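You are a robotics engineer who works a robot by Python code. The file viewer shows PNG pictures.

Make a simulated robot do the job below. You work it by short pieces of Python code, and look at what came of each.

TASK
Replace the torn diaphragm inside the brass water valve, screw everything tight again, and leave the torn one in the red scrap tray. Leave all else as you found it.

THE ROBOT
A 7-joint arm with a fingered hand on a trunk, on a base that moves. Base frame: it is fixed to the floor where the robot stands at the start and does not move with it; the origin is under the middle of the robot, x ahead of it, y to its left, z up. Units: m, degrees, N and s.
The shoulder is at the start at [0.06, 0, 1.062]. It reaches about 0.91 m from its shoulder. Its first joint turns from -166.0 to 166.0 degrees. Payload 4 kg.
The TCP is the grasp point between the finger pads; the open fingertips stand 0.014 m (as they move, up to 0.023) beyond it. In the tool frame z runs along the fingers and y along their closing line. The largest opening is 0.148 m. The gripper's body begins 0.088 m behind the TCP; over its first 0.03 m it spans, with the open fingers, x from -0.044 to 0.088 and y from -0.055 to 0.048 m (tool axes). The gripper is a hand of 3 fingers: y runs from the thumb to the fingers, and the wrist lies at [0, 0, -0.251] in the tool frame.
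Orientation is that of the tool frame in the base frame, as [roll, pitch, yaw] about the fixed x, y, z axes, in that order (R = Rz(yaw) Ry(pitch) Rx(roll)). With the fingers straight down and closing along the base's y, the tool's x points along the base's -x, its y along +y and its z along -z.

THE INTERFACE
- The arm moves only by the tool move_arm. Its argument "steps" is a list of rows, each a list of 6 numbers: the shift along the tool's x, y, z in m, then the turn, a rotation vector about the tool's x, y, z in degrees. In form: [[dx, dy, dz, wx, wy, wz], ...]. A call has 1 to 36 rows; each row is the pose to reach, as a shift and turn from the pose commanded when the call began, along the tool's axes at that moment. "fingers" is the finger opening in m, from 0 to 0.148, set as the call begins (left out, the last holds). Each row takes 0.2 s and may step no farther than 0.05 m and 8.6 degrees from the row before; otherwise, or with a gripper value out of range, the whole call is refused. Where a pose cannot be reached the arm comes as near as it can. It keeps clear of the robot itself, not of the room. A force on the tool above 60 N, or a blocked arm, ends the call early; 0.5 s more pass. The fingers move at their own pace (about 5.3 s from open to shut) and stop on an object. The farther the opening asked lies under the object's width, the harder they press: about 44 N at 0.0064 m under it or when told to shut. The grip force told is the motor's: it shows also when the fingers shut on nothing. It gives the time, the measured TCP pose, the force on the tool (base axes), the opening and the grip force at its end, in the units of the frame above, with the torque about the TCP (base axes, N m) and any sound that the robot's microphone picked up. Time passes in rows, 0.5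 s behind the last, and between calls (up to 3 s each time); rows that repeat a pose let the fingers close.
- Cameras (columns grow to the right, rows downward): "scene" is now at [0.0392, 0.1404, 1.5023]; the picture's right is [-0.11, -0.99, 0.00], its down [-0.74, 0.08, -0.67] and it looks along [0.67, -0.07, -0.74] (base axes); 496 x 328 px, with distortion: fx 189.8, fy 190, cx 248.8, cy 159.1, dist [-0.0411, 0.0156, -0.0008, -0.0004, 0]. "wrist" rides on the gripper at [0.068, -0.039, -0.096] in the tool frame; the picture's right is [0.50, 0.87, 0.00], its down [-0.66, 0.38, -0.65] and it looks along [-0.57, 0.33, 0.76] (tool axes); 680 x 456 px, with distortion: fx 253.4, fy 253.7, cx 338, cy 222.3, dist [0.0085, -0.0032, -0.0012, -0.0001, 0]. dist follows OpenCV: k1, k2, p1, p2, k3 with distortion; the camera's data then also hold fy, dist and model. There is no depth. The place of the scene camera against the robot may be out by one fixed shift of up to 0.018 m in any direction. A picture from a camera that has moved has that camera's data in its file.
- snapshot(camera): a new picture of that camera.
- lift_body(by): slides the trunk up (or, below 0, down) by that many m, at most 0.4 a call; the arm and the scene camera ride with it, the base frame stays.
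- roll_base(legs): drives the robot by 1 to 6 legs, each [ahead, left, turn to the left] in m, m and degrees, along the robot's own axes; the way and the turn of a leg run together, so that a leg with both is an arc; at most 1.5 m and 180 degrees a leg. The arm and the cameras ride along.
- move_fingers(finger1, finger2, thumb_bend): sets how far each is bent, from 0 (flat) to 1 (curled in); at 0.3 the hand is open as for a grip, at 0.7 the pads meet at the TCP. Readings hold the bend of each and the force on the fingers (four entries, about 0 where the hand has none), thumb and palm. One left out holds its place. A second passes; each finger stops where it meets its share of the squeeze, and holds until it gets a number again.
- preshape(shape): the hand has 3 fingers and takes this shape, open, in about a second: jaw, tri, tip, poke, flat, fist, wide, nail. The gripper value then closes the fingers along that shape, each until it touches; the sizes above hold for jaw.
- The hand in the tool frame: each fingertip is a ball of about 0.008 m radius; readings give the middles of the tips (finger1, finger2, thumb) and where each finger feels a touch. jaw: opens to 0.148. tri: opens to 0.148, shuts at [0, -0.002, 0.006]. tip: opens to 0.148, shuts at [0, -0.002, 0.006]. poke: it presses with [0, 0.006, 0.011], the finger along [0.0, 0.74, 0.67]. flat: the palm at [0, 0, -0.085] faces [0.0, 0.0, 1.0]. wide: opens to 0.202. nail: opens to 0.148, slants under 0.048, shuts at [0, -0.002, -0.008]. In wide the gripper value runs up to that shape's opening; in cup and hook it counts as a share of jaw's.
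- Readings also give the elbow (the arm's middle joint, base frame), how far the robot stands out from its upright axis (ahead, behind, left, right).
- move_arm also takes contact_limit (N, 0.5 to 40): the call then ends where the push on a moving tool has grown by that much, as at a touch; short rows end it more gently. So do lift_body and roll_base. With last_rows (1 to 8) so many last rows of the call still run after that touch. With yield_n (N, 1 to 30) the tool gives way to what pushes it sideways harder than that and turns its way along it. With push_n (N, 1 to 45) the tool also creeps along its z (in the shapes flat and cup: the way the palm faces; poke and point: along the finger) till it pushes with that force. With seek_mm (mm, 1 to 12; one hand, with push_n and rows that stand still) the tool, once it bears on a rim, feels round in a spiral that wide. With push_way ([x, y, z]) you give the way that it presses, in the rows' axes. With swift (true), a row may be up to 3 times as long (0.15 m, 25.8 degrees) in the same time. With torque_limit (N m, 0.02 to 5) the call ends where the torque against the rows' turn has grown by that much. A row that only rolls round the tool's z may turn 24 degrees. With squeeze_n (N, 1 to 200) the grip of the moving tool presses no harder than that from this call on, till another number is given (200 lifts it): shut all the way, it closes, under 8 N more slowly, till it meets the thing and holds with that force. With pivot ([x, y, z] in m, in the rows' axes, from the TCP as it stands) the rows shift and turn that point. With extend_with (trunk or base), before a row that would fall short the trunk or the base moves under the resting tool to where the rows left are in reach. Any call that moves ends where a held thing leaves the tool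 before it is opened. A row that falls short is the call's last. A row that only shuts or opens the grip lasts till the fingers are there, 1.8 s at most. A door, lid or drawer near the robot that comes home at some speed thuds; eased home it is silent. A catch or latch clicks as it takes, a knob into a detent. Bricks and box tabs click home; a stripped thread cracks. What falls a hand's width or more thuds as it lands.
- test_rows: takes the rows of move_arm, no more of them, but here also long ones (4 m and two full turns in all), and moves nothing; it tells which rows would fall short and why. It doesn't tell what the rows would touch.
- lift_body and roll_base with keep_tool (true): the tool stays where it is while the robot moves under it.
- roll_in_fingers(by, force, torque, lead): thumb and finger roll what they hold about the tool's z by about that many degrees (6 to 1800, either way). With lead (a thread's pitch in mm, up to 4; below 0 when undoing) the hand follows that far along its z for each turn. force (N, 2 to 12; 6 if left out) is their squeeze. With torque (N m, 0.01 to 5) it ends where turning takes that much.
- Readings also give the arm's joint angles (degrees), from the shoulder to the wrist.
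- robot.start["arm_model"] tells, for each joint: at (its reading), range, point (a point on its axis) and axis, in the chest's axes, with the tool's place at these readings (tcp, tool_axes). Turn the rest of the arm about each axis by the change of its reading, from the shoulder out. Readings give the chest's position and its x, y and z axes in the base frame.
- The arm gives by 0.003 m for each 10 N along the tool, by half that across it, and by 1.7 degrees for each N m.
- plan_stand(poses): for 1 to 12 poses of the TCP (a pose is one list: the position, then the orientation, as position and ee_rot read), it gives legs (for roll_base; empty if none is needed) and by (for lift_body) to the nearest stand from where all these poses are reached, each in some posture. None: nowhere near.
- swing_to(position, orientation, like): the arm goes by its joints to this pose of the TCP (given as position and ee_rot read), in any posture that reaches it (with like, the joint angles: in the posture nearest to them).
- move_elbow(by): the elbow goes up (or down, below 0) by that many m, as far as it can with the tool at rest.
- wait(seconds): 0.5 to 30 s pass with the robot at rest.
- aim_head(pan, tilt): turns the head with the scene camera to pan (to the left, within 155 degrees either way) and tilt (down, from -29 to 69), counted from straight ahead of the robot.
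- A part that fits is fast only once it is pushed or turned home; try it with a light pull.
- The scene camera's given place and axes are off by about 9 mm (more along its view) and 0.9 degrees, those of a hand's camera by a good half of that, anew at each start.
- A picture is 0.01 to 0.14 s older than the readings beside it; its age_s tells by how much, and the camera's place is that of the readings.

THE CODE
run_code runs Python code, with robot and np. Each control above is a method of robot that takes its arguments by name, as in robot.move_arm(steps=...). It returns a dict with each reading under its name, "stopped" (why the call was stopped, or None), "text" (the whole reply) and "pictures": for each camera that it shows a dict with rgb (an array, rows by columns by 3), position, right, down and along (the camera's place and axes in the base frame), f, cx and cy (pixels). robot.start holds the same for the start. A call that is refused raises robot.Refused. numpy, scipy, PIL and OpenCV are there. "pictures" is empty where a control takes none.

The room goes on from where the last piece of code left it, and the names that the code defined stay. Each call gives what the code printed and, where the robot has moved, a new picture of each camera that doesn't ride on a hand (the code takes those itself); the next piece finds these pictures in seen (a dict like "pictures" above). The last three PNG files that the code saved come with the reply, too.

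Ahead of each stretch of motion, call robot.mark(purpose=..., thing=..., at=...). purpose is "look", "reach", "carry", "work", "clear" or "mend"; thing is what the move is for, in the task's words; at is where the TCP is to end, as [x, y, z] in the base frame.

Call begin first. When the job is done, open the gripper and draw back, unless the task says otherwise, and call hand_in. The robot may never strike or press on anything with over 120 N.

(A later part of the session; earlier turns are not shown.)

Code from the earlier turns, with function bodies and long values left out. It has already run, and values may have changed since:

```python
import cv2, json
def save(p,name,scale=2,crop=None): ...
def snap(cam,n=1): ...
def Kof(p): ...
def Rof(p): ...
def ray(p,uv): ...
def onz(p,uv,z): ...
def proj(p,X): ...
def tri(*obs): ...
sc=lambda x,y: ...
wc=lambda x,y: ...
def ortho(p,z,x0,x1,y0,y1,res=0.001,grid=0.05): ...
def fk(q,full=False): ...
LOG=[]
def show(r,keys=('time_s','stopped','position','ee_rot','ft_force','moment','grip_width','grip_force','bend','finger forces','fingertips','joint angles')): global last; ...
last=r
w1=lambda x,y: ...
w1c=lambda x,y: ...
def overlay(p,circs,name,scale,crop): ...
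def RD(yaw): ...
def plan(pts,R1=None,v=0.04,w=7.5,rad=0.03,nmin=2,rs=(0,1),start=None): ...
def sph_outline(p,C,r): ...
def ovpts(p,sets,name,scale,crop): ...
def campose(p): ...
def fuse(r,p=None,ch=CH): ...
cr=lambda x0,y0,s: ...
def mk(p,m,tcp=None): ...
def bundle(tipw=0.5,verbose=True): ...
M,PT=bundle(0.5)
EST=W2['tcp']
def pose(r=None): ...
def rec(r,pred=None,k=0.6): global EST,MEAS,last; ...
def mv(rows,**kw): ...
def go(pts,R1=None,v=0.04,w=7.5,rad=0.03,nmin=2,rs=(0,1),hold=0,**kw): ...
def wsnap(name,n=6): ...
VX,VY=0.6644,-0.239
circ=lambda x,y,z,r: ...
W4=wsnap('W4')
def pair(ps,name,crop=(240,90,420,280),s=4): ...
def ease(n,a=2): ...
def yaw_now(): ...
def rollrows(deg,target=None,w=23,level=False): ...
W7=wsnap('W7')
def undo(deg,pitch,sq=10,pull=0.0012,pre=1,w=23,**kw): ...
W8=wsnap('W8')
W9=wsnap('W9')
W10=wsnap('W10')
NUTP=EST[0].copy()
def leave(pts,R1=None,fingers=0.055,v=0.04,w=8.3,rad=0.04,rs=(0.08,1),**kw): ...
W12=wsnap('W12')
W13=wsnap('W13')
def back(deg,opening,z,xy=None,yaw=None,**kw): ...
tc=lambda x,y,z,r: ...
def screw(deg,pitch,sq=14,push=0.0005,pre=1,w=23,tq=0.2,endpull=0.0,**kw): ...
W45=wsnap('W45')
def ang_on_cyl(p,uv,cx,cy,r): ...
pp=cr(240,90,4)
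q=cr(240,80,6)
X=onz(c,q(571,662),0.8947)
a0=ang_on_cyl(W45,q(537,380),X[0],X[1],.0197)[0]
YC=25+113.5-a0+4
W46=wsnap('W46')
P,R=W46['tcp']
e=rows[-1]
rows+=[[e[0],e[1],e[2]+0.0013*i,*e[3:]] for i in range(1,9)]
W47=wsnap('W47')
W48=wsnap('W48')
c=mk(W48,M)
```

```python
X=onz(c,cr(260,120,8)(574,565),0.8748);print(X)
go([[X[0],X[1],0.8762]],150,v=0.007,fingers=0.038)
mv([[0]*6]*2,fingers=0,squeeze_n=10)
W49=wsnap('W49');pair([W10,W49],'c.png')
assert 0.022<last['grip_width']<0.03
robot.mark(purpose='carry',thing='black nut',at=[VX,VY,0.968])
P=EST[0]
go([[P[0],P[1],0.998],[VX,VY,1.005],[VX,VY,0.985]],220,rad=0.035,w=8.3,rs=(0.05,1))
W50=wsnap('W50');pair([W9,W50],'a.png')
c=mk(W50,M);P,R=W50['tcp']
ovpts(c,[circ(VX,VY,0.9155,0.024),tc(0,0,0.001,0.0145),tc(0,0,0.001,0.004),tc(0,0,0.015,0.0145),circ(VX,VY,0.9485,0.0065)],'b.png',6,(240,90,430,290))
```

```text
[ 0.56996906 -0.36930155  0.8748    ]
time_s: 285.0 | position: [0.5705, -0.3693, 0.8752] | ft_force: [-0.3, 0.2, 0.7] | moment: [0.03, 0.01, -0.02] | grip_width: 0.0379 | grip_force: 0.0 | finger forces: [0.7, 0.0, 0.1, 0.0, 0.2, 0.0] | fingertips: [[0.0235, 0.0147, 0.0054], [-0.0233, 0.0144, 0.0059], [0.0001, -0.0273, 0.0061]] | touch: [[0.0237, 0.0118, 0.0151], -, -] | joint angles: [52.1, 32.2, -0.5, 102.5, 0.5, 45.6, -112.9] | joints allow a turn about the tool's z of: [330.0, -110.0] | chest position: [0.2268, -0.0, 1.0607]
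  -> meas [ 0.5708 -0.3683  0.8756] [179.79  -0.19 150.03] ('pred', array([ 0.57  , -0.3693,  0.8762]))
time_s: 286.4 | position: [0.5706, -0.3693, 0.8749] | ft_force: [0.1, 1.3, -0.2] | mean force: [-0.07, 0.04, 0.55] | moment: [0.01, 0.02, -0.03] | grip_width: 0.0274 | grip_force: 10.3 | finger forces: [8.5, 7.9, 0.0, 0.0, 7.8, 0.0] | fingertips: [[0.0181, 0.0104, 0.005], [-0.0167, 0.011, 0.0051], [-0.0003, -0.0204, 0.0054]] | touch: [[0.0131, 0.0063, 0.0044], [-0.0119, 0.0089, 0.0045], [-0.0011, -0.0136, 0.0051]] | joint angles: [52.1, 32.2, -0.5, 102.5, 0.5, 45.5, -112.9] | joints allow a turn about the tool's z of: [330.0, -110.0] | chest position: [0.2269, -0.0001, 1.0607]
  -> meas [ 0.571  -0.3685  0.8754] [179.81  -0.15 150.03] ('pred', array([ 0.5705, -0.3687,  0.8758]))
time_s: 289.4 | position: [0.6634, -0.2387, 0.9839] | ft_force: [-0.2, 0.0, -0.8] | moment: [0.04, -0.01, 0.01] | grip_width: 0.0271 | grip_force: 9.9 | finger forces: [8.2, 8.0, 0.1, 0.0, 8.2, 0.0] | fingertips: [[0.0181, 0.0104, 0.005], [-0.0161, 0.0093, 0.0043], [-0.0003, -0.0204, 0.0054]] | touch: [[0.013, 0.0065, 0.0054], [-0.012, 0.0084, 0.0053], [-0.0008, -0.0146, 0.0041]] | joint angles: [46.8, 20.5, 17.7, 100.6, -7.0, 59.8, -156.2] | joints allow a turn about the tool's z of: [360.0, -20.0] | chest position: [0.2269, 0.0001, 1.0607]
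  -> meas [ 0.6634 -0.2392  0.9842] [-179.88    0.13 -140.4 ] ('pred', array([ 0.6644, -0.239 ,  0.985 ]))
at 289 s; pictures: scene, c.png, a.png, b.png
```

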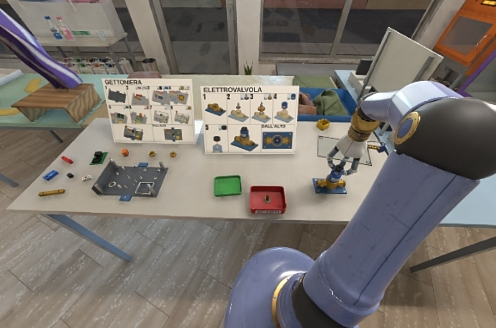

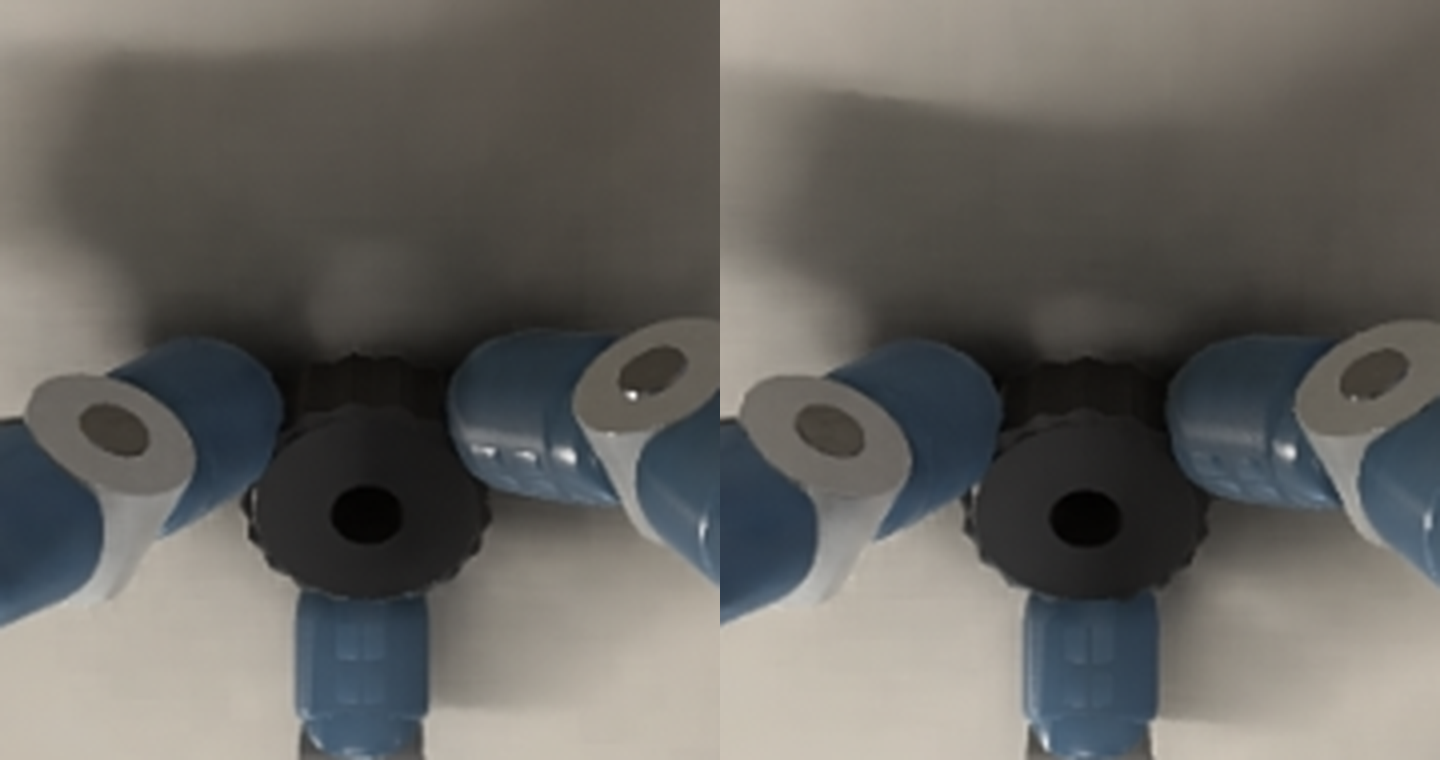

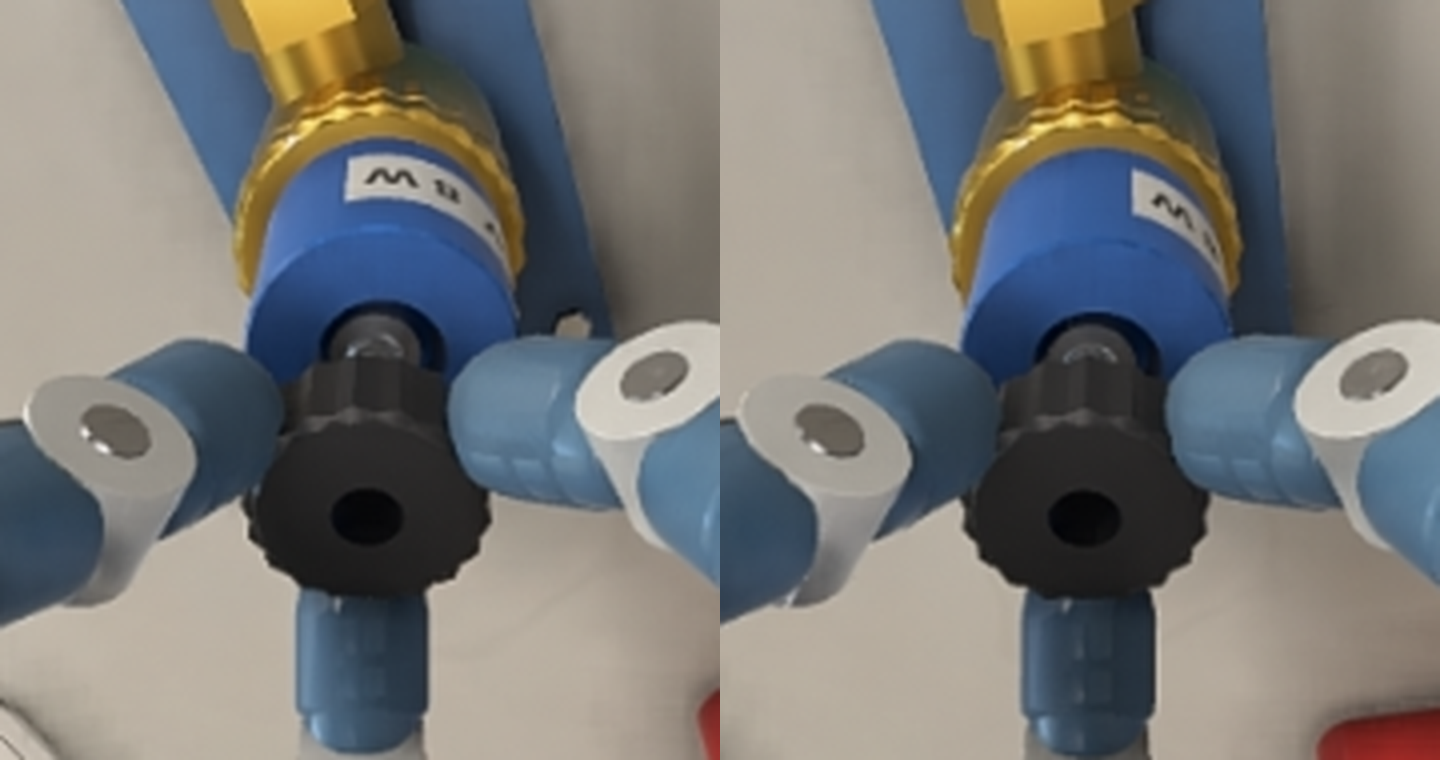

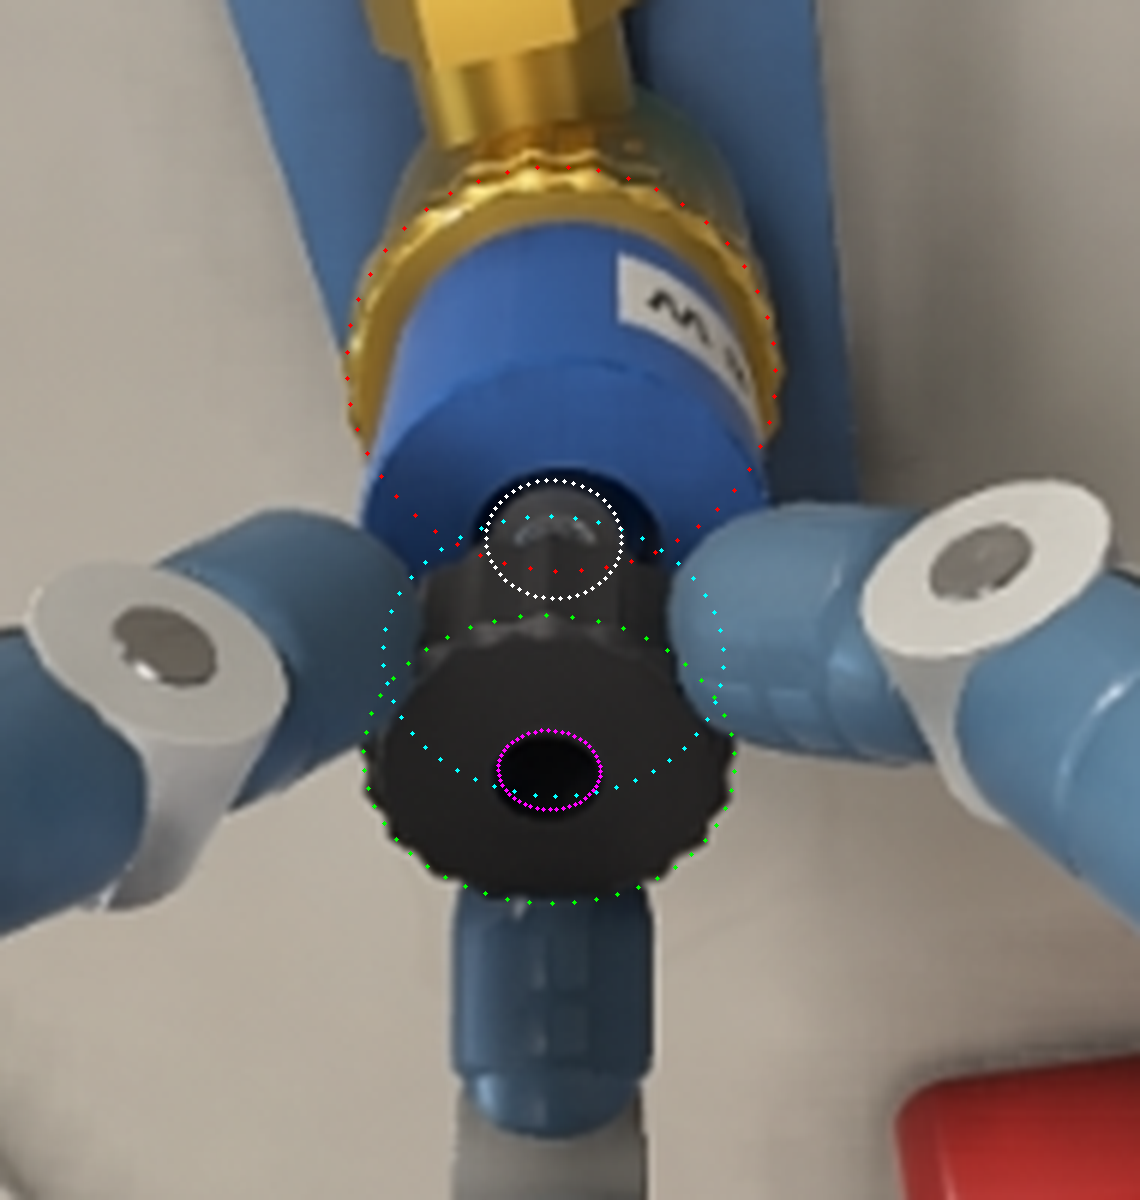

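```python
go([[VX+0.0002,VY+0.0003,0.9805],[VX+0.0002,VY+0.0003,0.963]],220,v=0.0016,rad=0.001,contact_limit=4)
W51=wsnap('W51');pair([W8,W51],'a.png')
```

```text
time_s: 293.3 | position: [0.6642, -0.2387, 0.9657] | ft_force: [-1.0, -0.2, 1.9] | moment: [-0.01, 0.01, -0.03] | grip_width: 0.0271 | grip_force: 10.1 | finger forces: [8.5, 8.4, 0.0, 0.0, 8.7, 0.1] | fingertips: [[0.0181, 0.0104, 0.005], [-0.0161, 0.0093, 0.0043], [-0.0003, -0.0204, 0.0054]] | touch: [[0.0124, 0.0059, 0.0051], [-0.0123, 0.0082, 0.0051], [-0.0019, -0.014, 0.0047]] | joint angles: [46.3, 22.0, 17.5, 101.9, -7.7, 57.4, -155.8] | joints allow a turn about the tool's z of: [360.0, -20.0] | chest position: [0.2268, -0.0, 1.0607] | stopped in row 17: the force on the tool changed by as much as was asked; the commanded pose now lies on the row's line, as far along as the tool got
  -> meas [ 0.6643 -0.2382  0.9664] [ 179.89    0.01 -140.09] ('pred', array([ 0.6646, -0.2387,  0.963 ]))
at 293 s; pictures: scene, a.png
```

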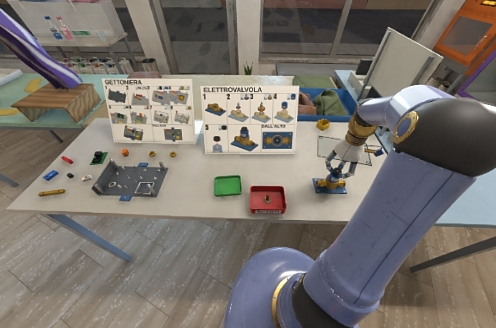

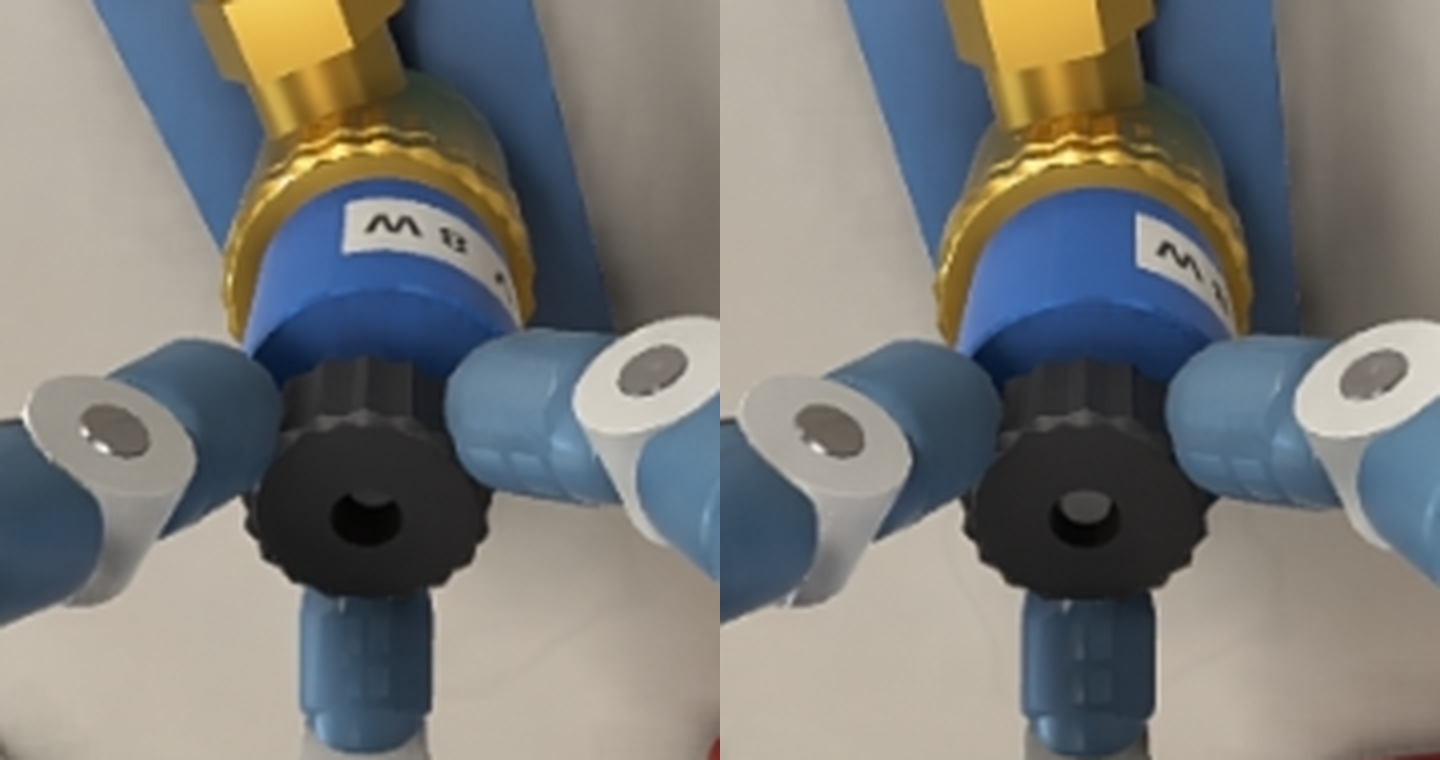

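```python
robot.mark(purpose='work',thing='black nut',at=[VX,VY,0.9635])
screw(310,1.25,sq=10,push=0.0004,pre=0,w=20,tq=0.15,endpull=0.0016)
W52=wsnap('W52');pair([W7,W52],'a.png')
```

```text
time_s: 297.3 | position: [0.665, -0.2379, 0.9659] | ft_force: [-0.4, 0.5, -2.4] | mean force: [-0.32, 0.33, -1.83] | moment: [0.01, -0.01, 0.02] | grip_width: 0.027 | grip_force: 10.3 | finger forces: [8.3, 8.3, 0.0, 0.1, 8.5, 0.1] | fingertips: [[0.0172, 0.0088, 0.0055], [-0.0179, 0.0099, 0.0044], [-0.0003, -0.0204, 0.0054]] | touch: [[0.0127, 0.0058, 0.005], [-0.0133, 0.0083, 0.0053], [-0.0002, -0.0153, 0.0051]] | joint angles: [-1.0, 26.5, -42.7, 102.0, 20.5, 59.4, 130.8] | joints allow a turn about the tool's z of: [70.0, -330.0] | chest position: [0.2269, -0.0001, 1.0607]
  -> meas [ 0.665  -0.2384  0.9658] [-179.99   -0.06  -90.09] ('pred', array([ 0.6643, -0.2382,  0.967 ]))
at 297 s; pictures: scene, a.png
```

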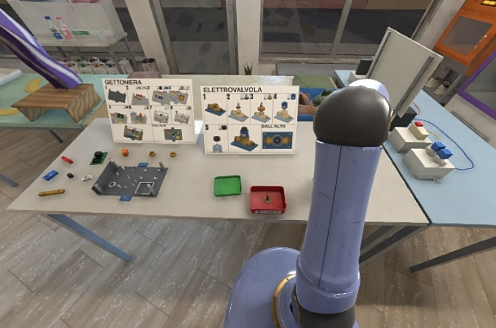

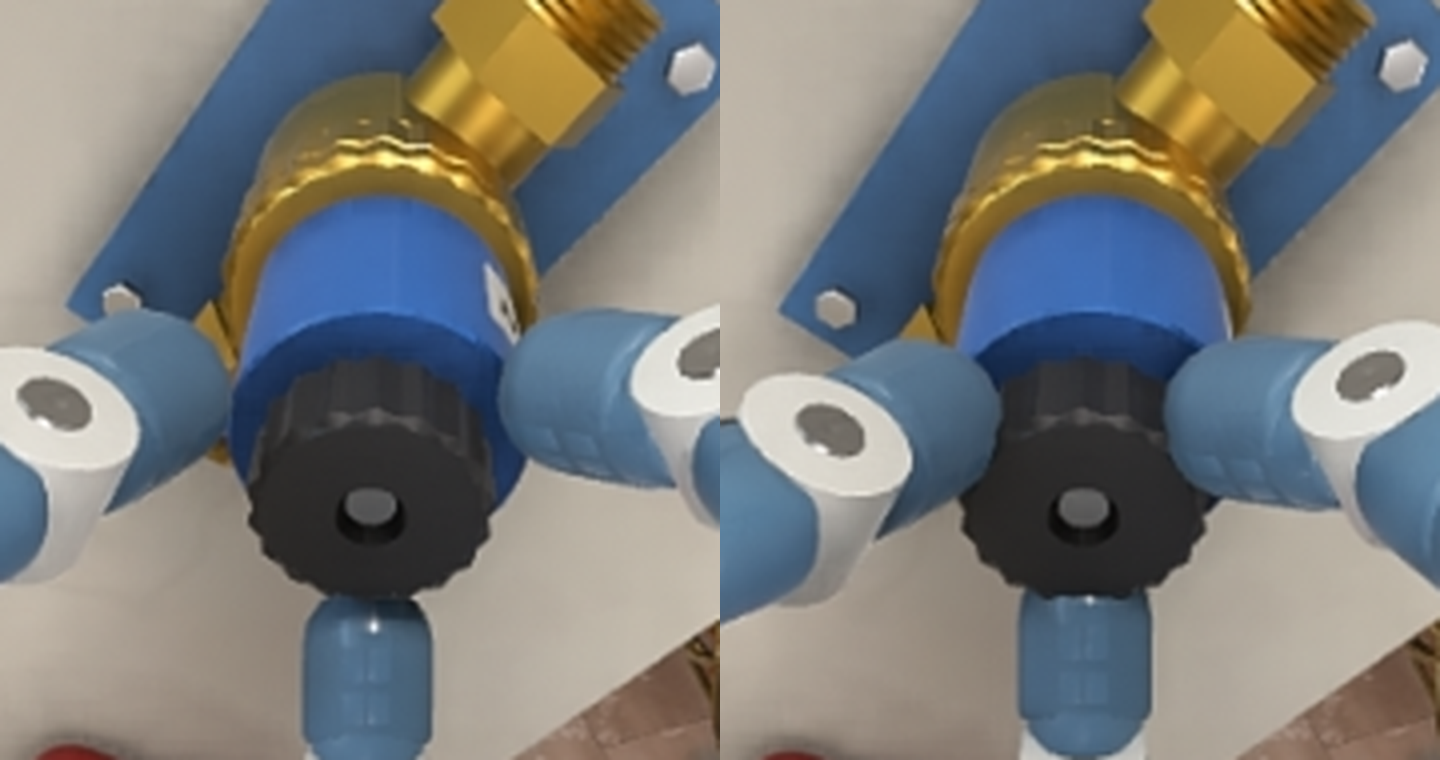

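```python
back(-310,0.04,0.9652,xy=(VX,VY+0.0004))
screw(310,1.25,sq=10,push=0.0,w=18,tq=0.1)
W53=wsnap('W53');pair([W52,W53],'a.png')
```

```text
time_s: 302.2 | position: [0.6638, -0.2387, 0.9647] | ft_force: [0.3, 0.1, 0.0] | moment: [-0.03, -0.01, -0.01] | grip_width: 0.0398 | grip_force: 0.1 | finger forces: [0.1, 0.0, 0.0, 0.1, 0.0, 0.1] | fingertips: [[0.0238, 0.0144, 0.006], [-0.0242, 0.0139, 0.0061], [-0.0004, -0.0282, 0.0061]] | joint angles: [46.2, 22.0, 17.4, 102.1, -8.0, 57.0, -155.7] | joints allow a turn about the tool's z of: [360.0, -20.0] | chest position: [0.2269, -0.0, 1.0607]
  -> meas [ 0.6643 -0.2388  0.9648] [-179.85   -0.18 -139.93] ('pred', array([ 0.6644, -0.2386,  0.9652]))
time_s: 307.7 | position: [0.6644, -0.2399, 0.9627] | ft_force: [3.3, -0.3, 0.8] | moment: [-0.03, -0.02, 0.01] | grip_width: 0.0256 | grip_force: 8.6 | finger forces: [6.6, 7.1, 0.0, 0.0, 7.9, 0.0] | fingertips: [[0.0175, 0.0097, 0.0062], [-0.0189, 0.0106, 0.0064], [0.0, -0.0196, 0.0061]] | touch: [[0.0124, 0.0067, 0.0064], [-0.0138, 0.0082, 0.006], [-0.0008, -0.0143, 0.0063]] | joint angles: [-0.7, 26.9, -42.6, 101.9, 20.8, 59.5, 130.2] | joints allow a turn about the tool's z of: [70.0, -330.0] | chest position: [0.2271, -0.0001, 1.0607]
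  -> meas [ 0.6645 -0.2391  0.9636] [179.82   0.19 -89.82] ('pred', array([ 0.6644, -0.2387,  0.9639]))
at 308 s; pictures: scene, a.png
```

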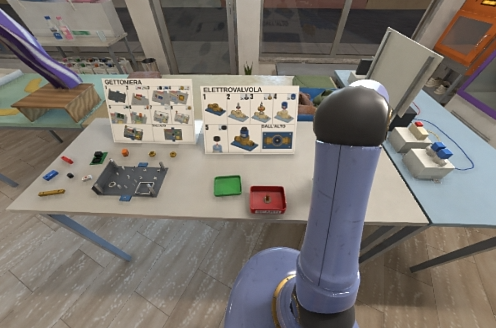

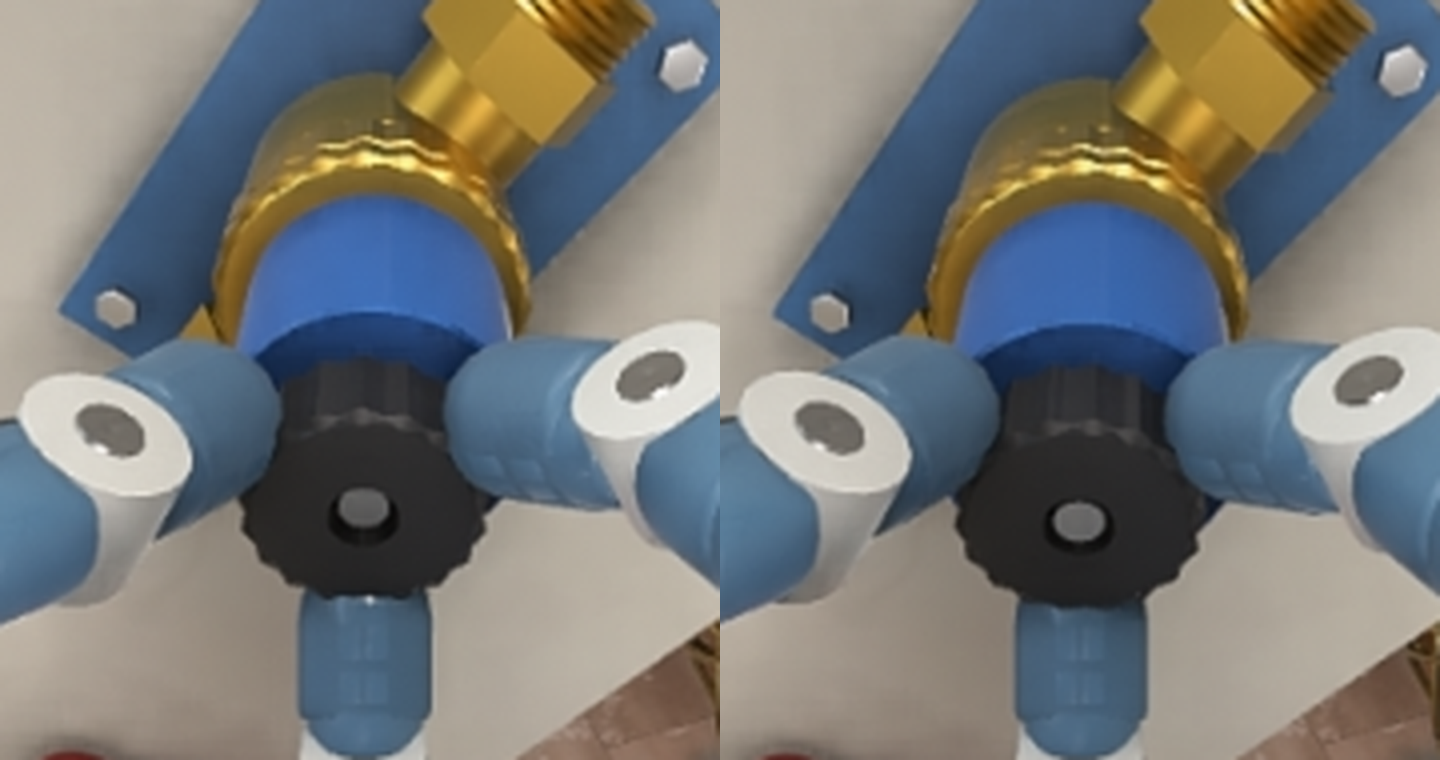

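```python
back(-310,0.04,0.9647,xy=(VX+0.0004,VY+0.0004))
screw(310,1.25,sq=12,push=0.0,w=11,tq=0.11)
W54=wsnap('W54');pair([W4,W54],'a.png')
```

```text
time_s: 312.6 | position: [0.6638, -0.2381, 0.9659] | ft_force: [0.1, 0.2, 0.6] | moment: [-0.03, -0.02, 0.01] | grip_width: 0.0379 | grip_force: 0.1 | finger forces: [0.0, 0.1, 0.0, 0.1, 0.0, 0.0] | fingertips: [[0.0243, 0.014, 0.0058], [-0.0245, 0.0136, 0.0058], [0.0004, -0.0273, 0.0061]] | joint angles: [46.3, 22.0, 17.4, 102.0, -7.6, 57.1, -156.0] | joints allow a turn about the tool's z of: [360.0, -20.0] | chest position: [0.2268, -0.0, 1.0607]
  -> meas [ 0.6644 -0.2385  0.9659] [ 179.99    0.11 -139.92] ('pred', array([ 0.6648, -0.2386,  0.9647]))
time_s: 320.2 | position: [0.6639, -0.2373, 0.9632] | ft_force: [-0.4, 0.0, 1.1] | moment: [0.01, 0.03, 0.05] | grip_width: 0.0242 | grip_force: 11.6 | finger forces: [10.8, 12.6, 0.1, 0.1, 11.1, 0.0] | fingertips: [[0.0175, 0.0101, 0.0061], [-0.0174, 0.0107, 0.0052], [0.0001, -0.0196, 0.006]] | touch: [[0.0119, 0.0071, 0.0056], [-0.0142, 0.0068, 0.0072], [0.0018, -0.0143, 0.0057]] | joint angles: [-1.2, 26.8, -42.9, 102.2, 20.7, 59.0, 130.5] | joints allow a turn about the tool's z of: [70.0, -330.0] | chest position: [0.2269, 0.0001, 1.0607]
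  -> meas [ 0.6647 -0.2381  0.9635] [179.93  -0.29 -89.89] ('pred', array([ 0.6646, -0.2385,  0.9644]))
at 320 s; pictures: scene, a.png
```

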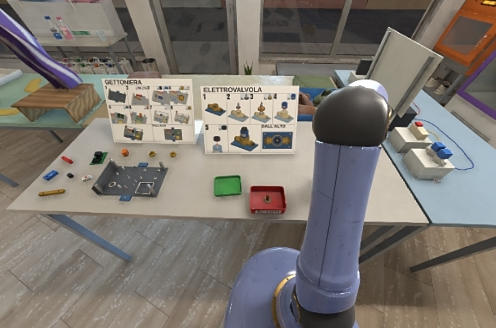

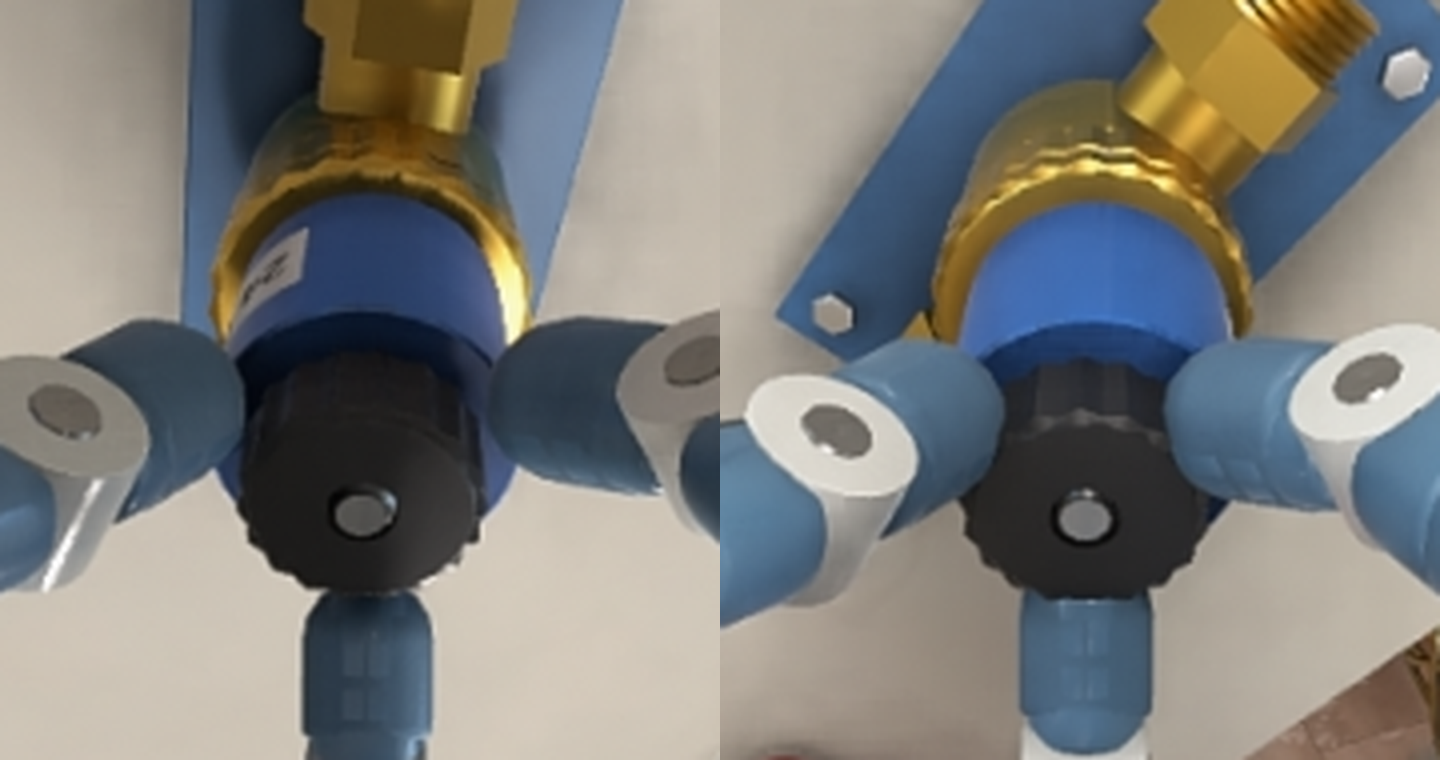

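```python
back(-190,0.04,0.9638,xy=(VX+0.0002,VY+0.0006))
angs=[4]+list(np.arange(12,133,10.))+list(np.arange(137,186,2.5))
rows=[[0]*6]+[[0,0,a/360*0.00125,0,0,a] for a in angs];print(len(rows))
mv(rows,fingers=0,squeeze_n=18,torque_limit=0.19)
W55=wsnap('W55');pair([W4,W55],'a.png')
```

```text
time_s: 324.0 | position: [0.6648, -0.2387, 0.9634] | ft_force: [-0.6, -0.6, -0.6] | moment: [0.04, 0.0, -0.03] | grip_width: 0.0382 | grip_force: 0.1 | finger forces: [0.0, 0.0, 0.0, 0.0, 0.1, 0.1] | fingertips: [[0.024, 0.0144, 0.0061], [-0.0249, 0.0147, 0.0061], [0.0002, -0.0283, 0.006]] | joint angles: [28.5, 21.4, -4.7, 102.2, 2.0, 56.4, -44.4] | joints allow a turn about the tool's z of: [260.0, -180.0] | chest position: [0.2269, -0.0, 1.0607]
  -> meas [ 0.6646 -0.2391  0.9629] [179.9    0.13 100.4 ] ('pred', array([ 0.6646, -0.2384,  0.9638]))
35
time_s: 331.4 | position: [0.6643, -0.2381, 0.963] | ft_force: [-0.2, 0.5, 0.4] | moment: [-0.03, 0.03, 0.09] | grip_width: 0.0225 | grip_force: 18.1 | finger forces: [16.8, 25.8, 0.0, 0.0, 17.9, 0.0] | fingertips: [[0.0161, 0.0102, 0.0061], [-0.0163, 0.0101, 0.0057], [-0.0001, -0.0194, 0.0066]] | touch: [[0.0126, 0.0104, 0.0091], [-0.0142, 0.0075, 0.0075], [-0.0006, -0.0139, 0.0059]] | joint angles: [3.9, 25.1, -35.9, 102.2, 16.8, 58.2, 103.0] | joints allow a turn about the tool's z of: [100.0, -340.0] | chest position: [0.2269, 0.0001, 1.0607] | stopped in row 27: the torque grew by the amount asked; the commanded pose is now the measured one
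  -> meas [ 0.665  -0.2377  0.9633] [179.78   0.04 -59.17] ('pred', array([ 0.6646, -0.2388,  0.9626]))
at 331 s; pictures: scene, a.png
```

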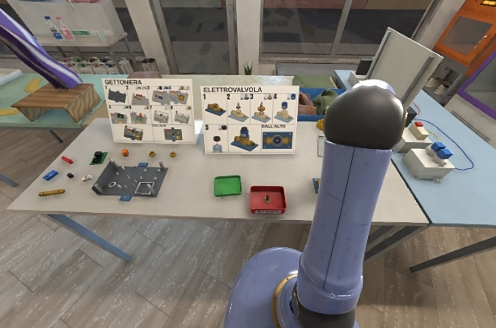

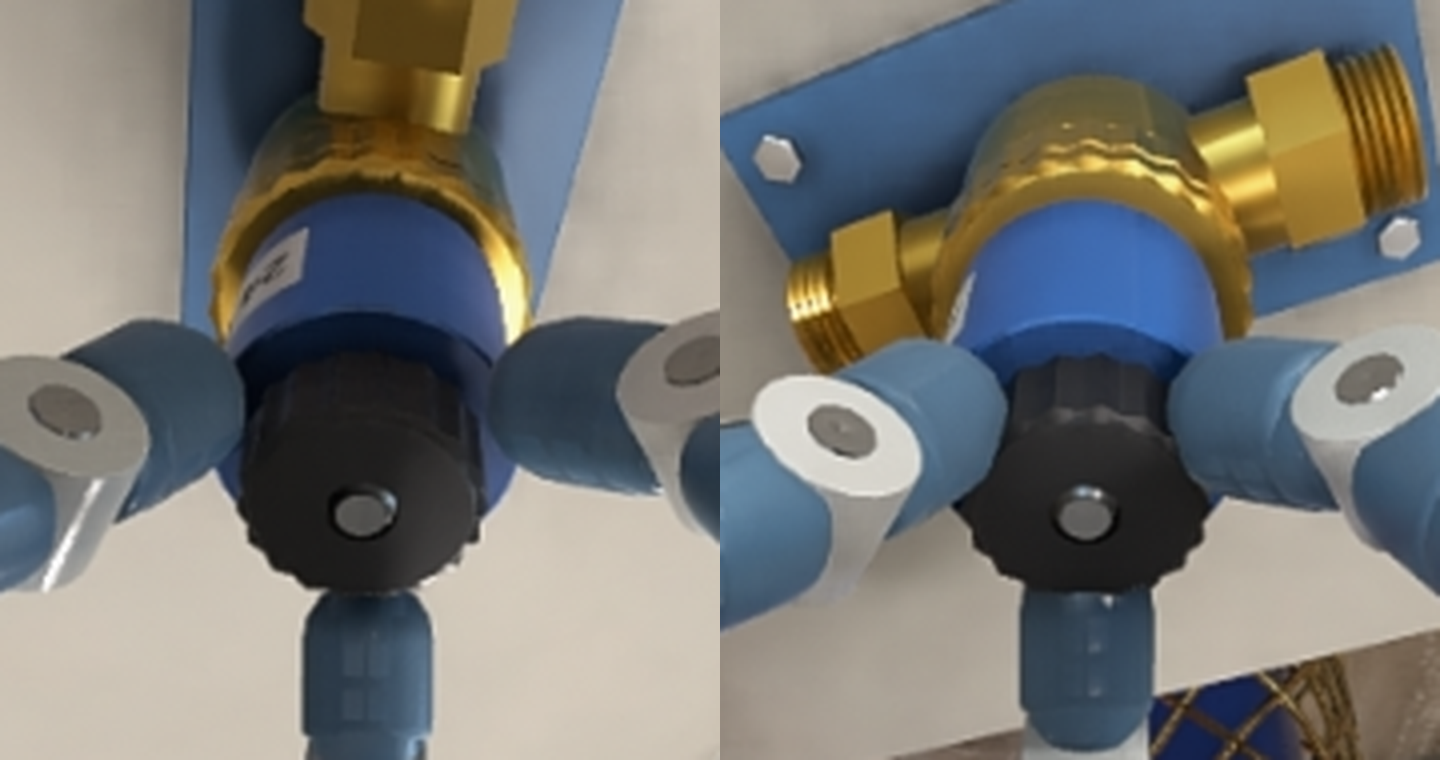

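```python
print(ang_on_cyl(W55,pp(975-720,290),VX,VY,.0197))
pair([W53,W54,W55],'a.png',(280,115,390,200),4)
for L in LOG[-5:]: print(L['meas'][0].round(4),L.get('touch'),L['finger forces'])
```

```text
(np.float64(35.3), np.float64(0.9234))
[ 0.6645 -0.2391  0.9636] [[0.0124, 0.0067, 0.0064], [-0.0138, 0.0082, 0.006], [-0.0008, -0.0143, 0.0063]] [6.6, 7.1, 0.0, 0.0, 7.9, 0.0]
[ 0.6644 -0.2385  0.9659] None [0.0, 0.1, 0.0, 0.1, 0.0, 0.0]
[ 0.6647 -0.2381  0.9635] [[0.0119, 0.0071, 0.0056], [-0.0142, 0.0068, 0.0072], [0.0018, -0.0143, 0.0057]] [10.8, 12.6, 0.1, 0.1, 11.1, 0.0]
[ 0.6646 -0.2391  0.9629] None [0.0, 0.0, 0.0, 0.0, 0.1, 0.1]
[ 0.665  -0.2377  0.9633] [[0.0126, 0.0104, 0.0091], [-0.0142, 0.0075, 0.0075], [-0.0006, -0.0139, 0.0059]] [16.8, 25.8, 0.0, 0.0, 17.9, 0.0]
at 331 s; pictures: a.png
```

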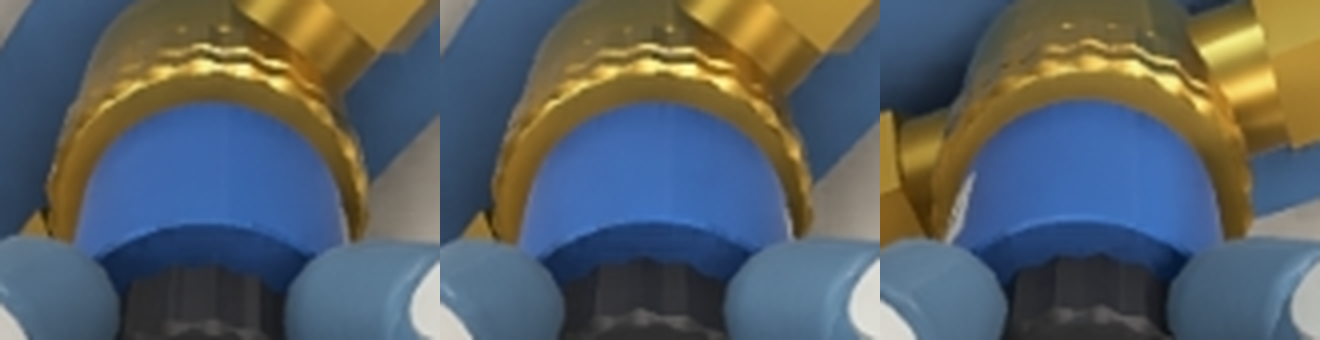

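```python
robot.mark(purpose='mend',thing='blue coil and black nut',at=[VX,VY,0.963])
mv(rollrows(-80,w=12))
W56=wsnap('W56');pair([W55,W56],'a.png')
```

```text
time_s: 333.7 | position: [0.6633, -0.2393, 0.963] | ft_force: [-0.8, -1.2, -0.8] | moment: [-0.04, -0.12, -0.06] | grip_width: 0.0229 | grip_force: 17.9 | finger forces: [19.3, 14.5, 0.1, 0.0, 19.6, 0.1] | fingertips: [[0.0182, 0.0105, 0.0057], [-0.0166, 0.0101, 0.0049], [-0.0003, -0.02, 0.0063]] | touch: [[0.0154, 0.0065, 0.0098], [-0.0107, 0.0066, 0.0057], [-0.0001, -0.0151, 0.0061]] | joint angles: [16.6, 22.4, -19.7, 102.2, 8.9, 56.9, 30.0] | joints allow a turn about the tool's z of: [180.0, -260.0] | chest position: [0.2267, -0.0001, 1.0607]
  -> meas [ 0.6639 -0.2395  0.9635] [180.     0.04  20.31] ('pred', array([ 0.665 , -0.2377,  0.9633]))
at 334 s; pictures: scene, a.png
```

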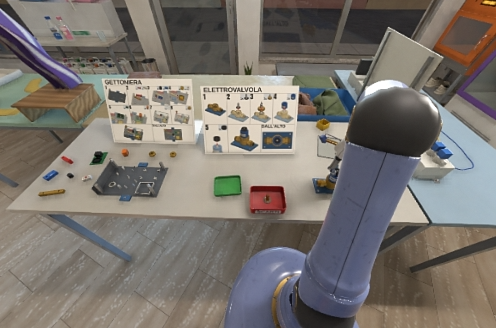

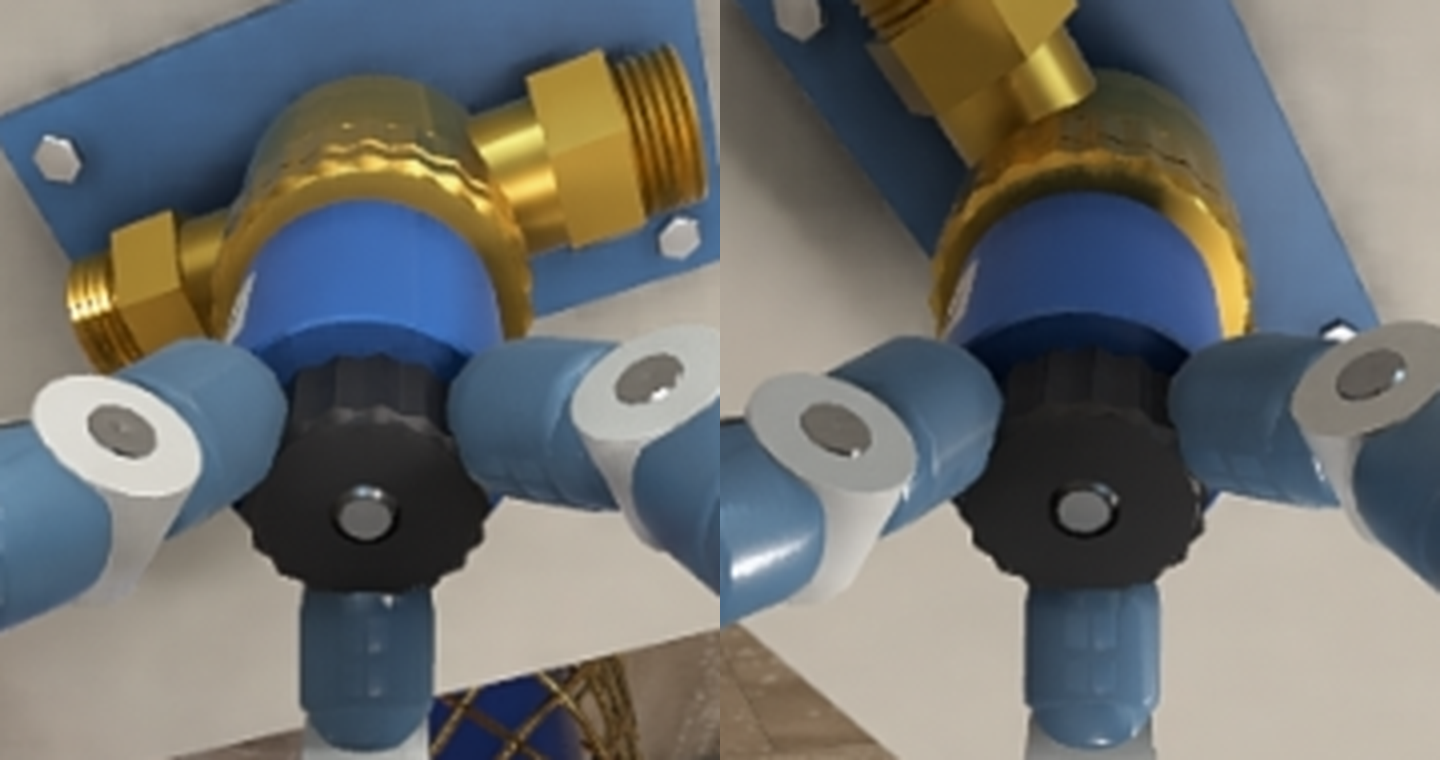

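```python
print(ang_on_cyl(W56,pp(975-720,280),VX,VY,.0197))
P,R=EST;d=R.inv().apply(np.array([VX+0.0001,VY+0.0002,0.9657])-P)
mv([[*(d*k),0,0,0] for k in (0.03,0.4,1)],fingers=0.035)
robot.mark(purpose='work',thing='black nut',at=[VX,VY,0.9655])
angs=[4]+list(np.arange(12,63,10.))+list(np.arange(67,112,2.5))
rows=[[0]*6]+[[0,0,a/360*0.00125,0,0,a] for a in angs]
mv(rows,fingers=0,squeeze_n=16,torque_limit=0.2)
W57=wsnap('W57');pair([W56,W57],'a.png')
```

```text
(np.float64(106.7), np.float64(0.925))
time_s: 335.4 | position: [0.6631, -0.2381, 0.9644] | ft_force: [-0.1, 0.0, -0.3] | moment: [0.03, -0.01, 0.02] | grip_width: 0.0338 | grip_force: 0.0 | finger forces: [0.1, 0.0, 0.0, 0.0, 0.0, 0.0] | fingertips: [[0.0216, 0.0118, 0.0065], [-0.0218, 0.0126, 0.006], [-0.0004, -0.0255, 0.0064]] | joint angles: [16.5, 22.4, -19.6, 101.9, 8.6, 57.5, 29.9] | joints allow a turn about the tool's z of: [180.0, -220.0] | chest position: [0.2268, -0.0, 1.0607]
  -> meas [ 0.6641 -0.2379  0.9648] [-179.79    0.33   20.7 ] ('pred', array([ 0.6645, -0.2388,  0.9657]))
time_s: 341.6 | position: [0.6636, -0.2379, 0.9635] | ft_force: [0.0, 0.5, -0.5] | moment: [-0.01, -0.01, 0.13] | grip_width: 0.0238 | grip_force: 15.8 | finger forces: [15.7, 13.1, 0.0, 0.1, 15.6, 0.0] | fingertips: [[0.0189, 0.0088, 0.0051], [-0.0171, 0.0096, 0.0051], [0.0, -0.019, 0.0055]] | touch: [[0.0137, 0.0066, 0.0053], [-0.012, 0.0082, 0.0053], [-0.0004, -0.0141, 0.0063]] | joint angles: [-0.5, 26.8, -42.1, 101.8, 20.6, 59.6, 129.6] | joints allow a turn about the tool's z of: [70.0, -360.0] | chest position: [0.2269, -0.0, 1.0607]
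  -> meas [ 0.6651 -0.2382  0.9642] [179.78   0.2  -88.83] ('pred', array([ 0.6642, -0.2383,  0.9648]))
at 342 s; pictures: scene, a.png
```

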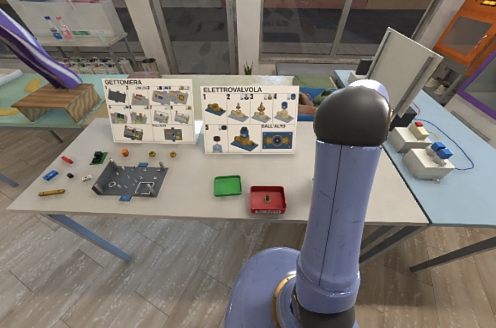

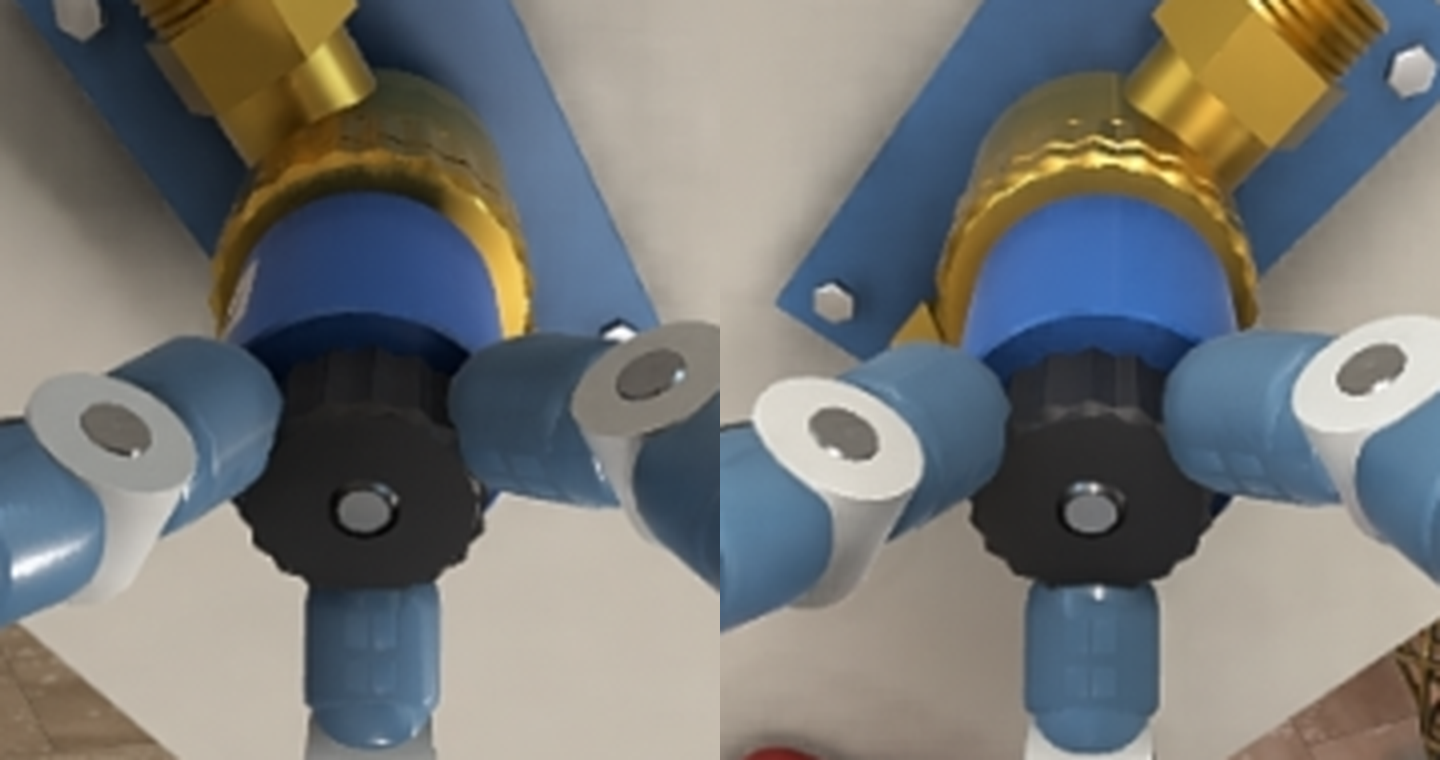

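```python
def knurl(p,z=0.9612,plot=False):
    c=mk(p,M);g=p['rgb'].astype(np.float32).max(2)
    yaw=p['tcp'][1].as_euler('xyz',degrees=True)[2]
    an=np.radians(np.arange(0,360,1.)+yaw+30);rr=np.arange(0.010,0.018,0.00004)
    A,Rr=np.meshgrid(an,rr)
    uv=proj(c,np.stack([VX+Rr.ravel()*np.cos(A.ravel()),VY+Rr.ravel()*np.sin(A.ravel()),np.full(A.size,z)],1)).reshape(A.shape+(2,)).astype(np.float32)
    return cv2.remap(p['rgb'],uv[...,0],uv[...,1],cv2.INTER_CUBIC)
mv([[0,0,0,0,0,a] for a in (2,4,6,8)],torque_limit=0.13,squeeze_n=20,fingers=0)
W58=wsnap('W58')
def gam(p): return dict(rgb=(255*(p['rgb']/255.)**0.55).astype(np.uint8))
pair([gam(W56),gam(W57),gam(W58)],'a.png',(292,165,372,250),6)
```

```text
time_s: 342.7 | position: [0.6637, -0.2379, 0.9634] | ft_force: [-0.5, 0.8, -0.5] | moment: [-0.01, 0.0, 0.17] | grip_width: 0.0238 | grip_force: 20.1 | finger forces: [18.3, 17.0, 0.1, 0.0, 18.4, 0.0] | fingertips: [[0.0189, 0.0088, 0.0051], [-0.0153, 0.0101, 0.0046], [0.0, -0.019, 0.0055]] | touch: [[0.0123, 0.0071, 0.0045], [-0.0121, 0.0071, 0.0045], [-0.0005, -0.0137, 0.0056]] | joint angles: [-1.7, 27.2, -43.8, 101.9, 21.6, 59.7, 136.4] | joints allow a turn about the tool's z of: [70.0, -360.0] | chest position: [0.227, -0.0, 1.0607]
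  -> meas [ 0.6651 -0.2382  0.9641] [179.91   0.14 -96.49] ('pred', array([ 0.6648, -0.2382,  0.9644]))
at 343 s; pictures: scene, a.png
```

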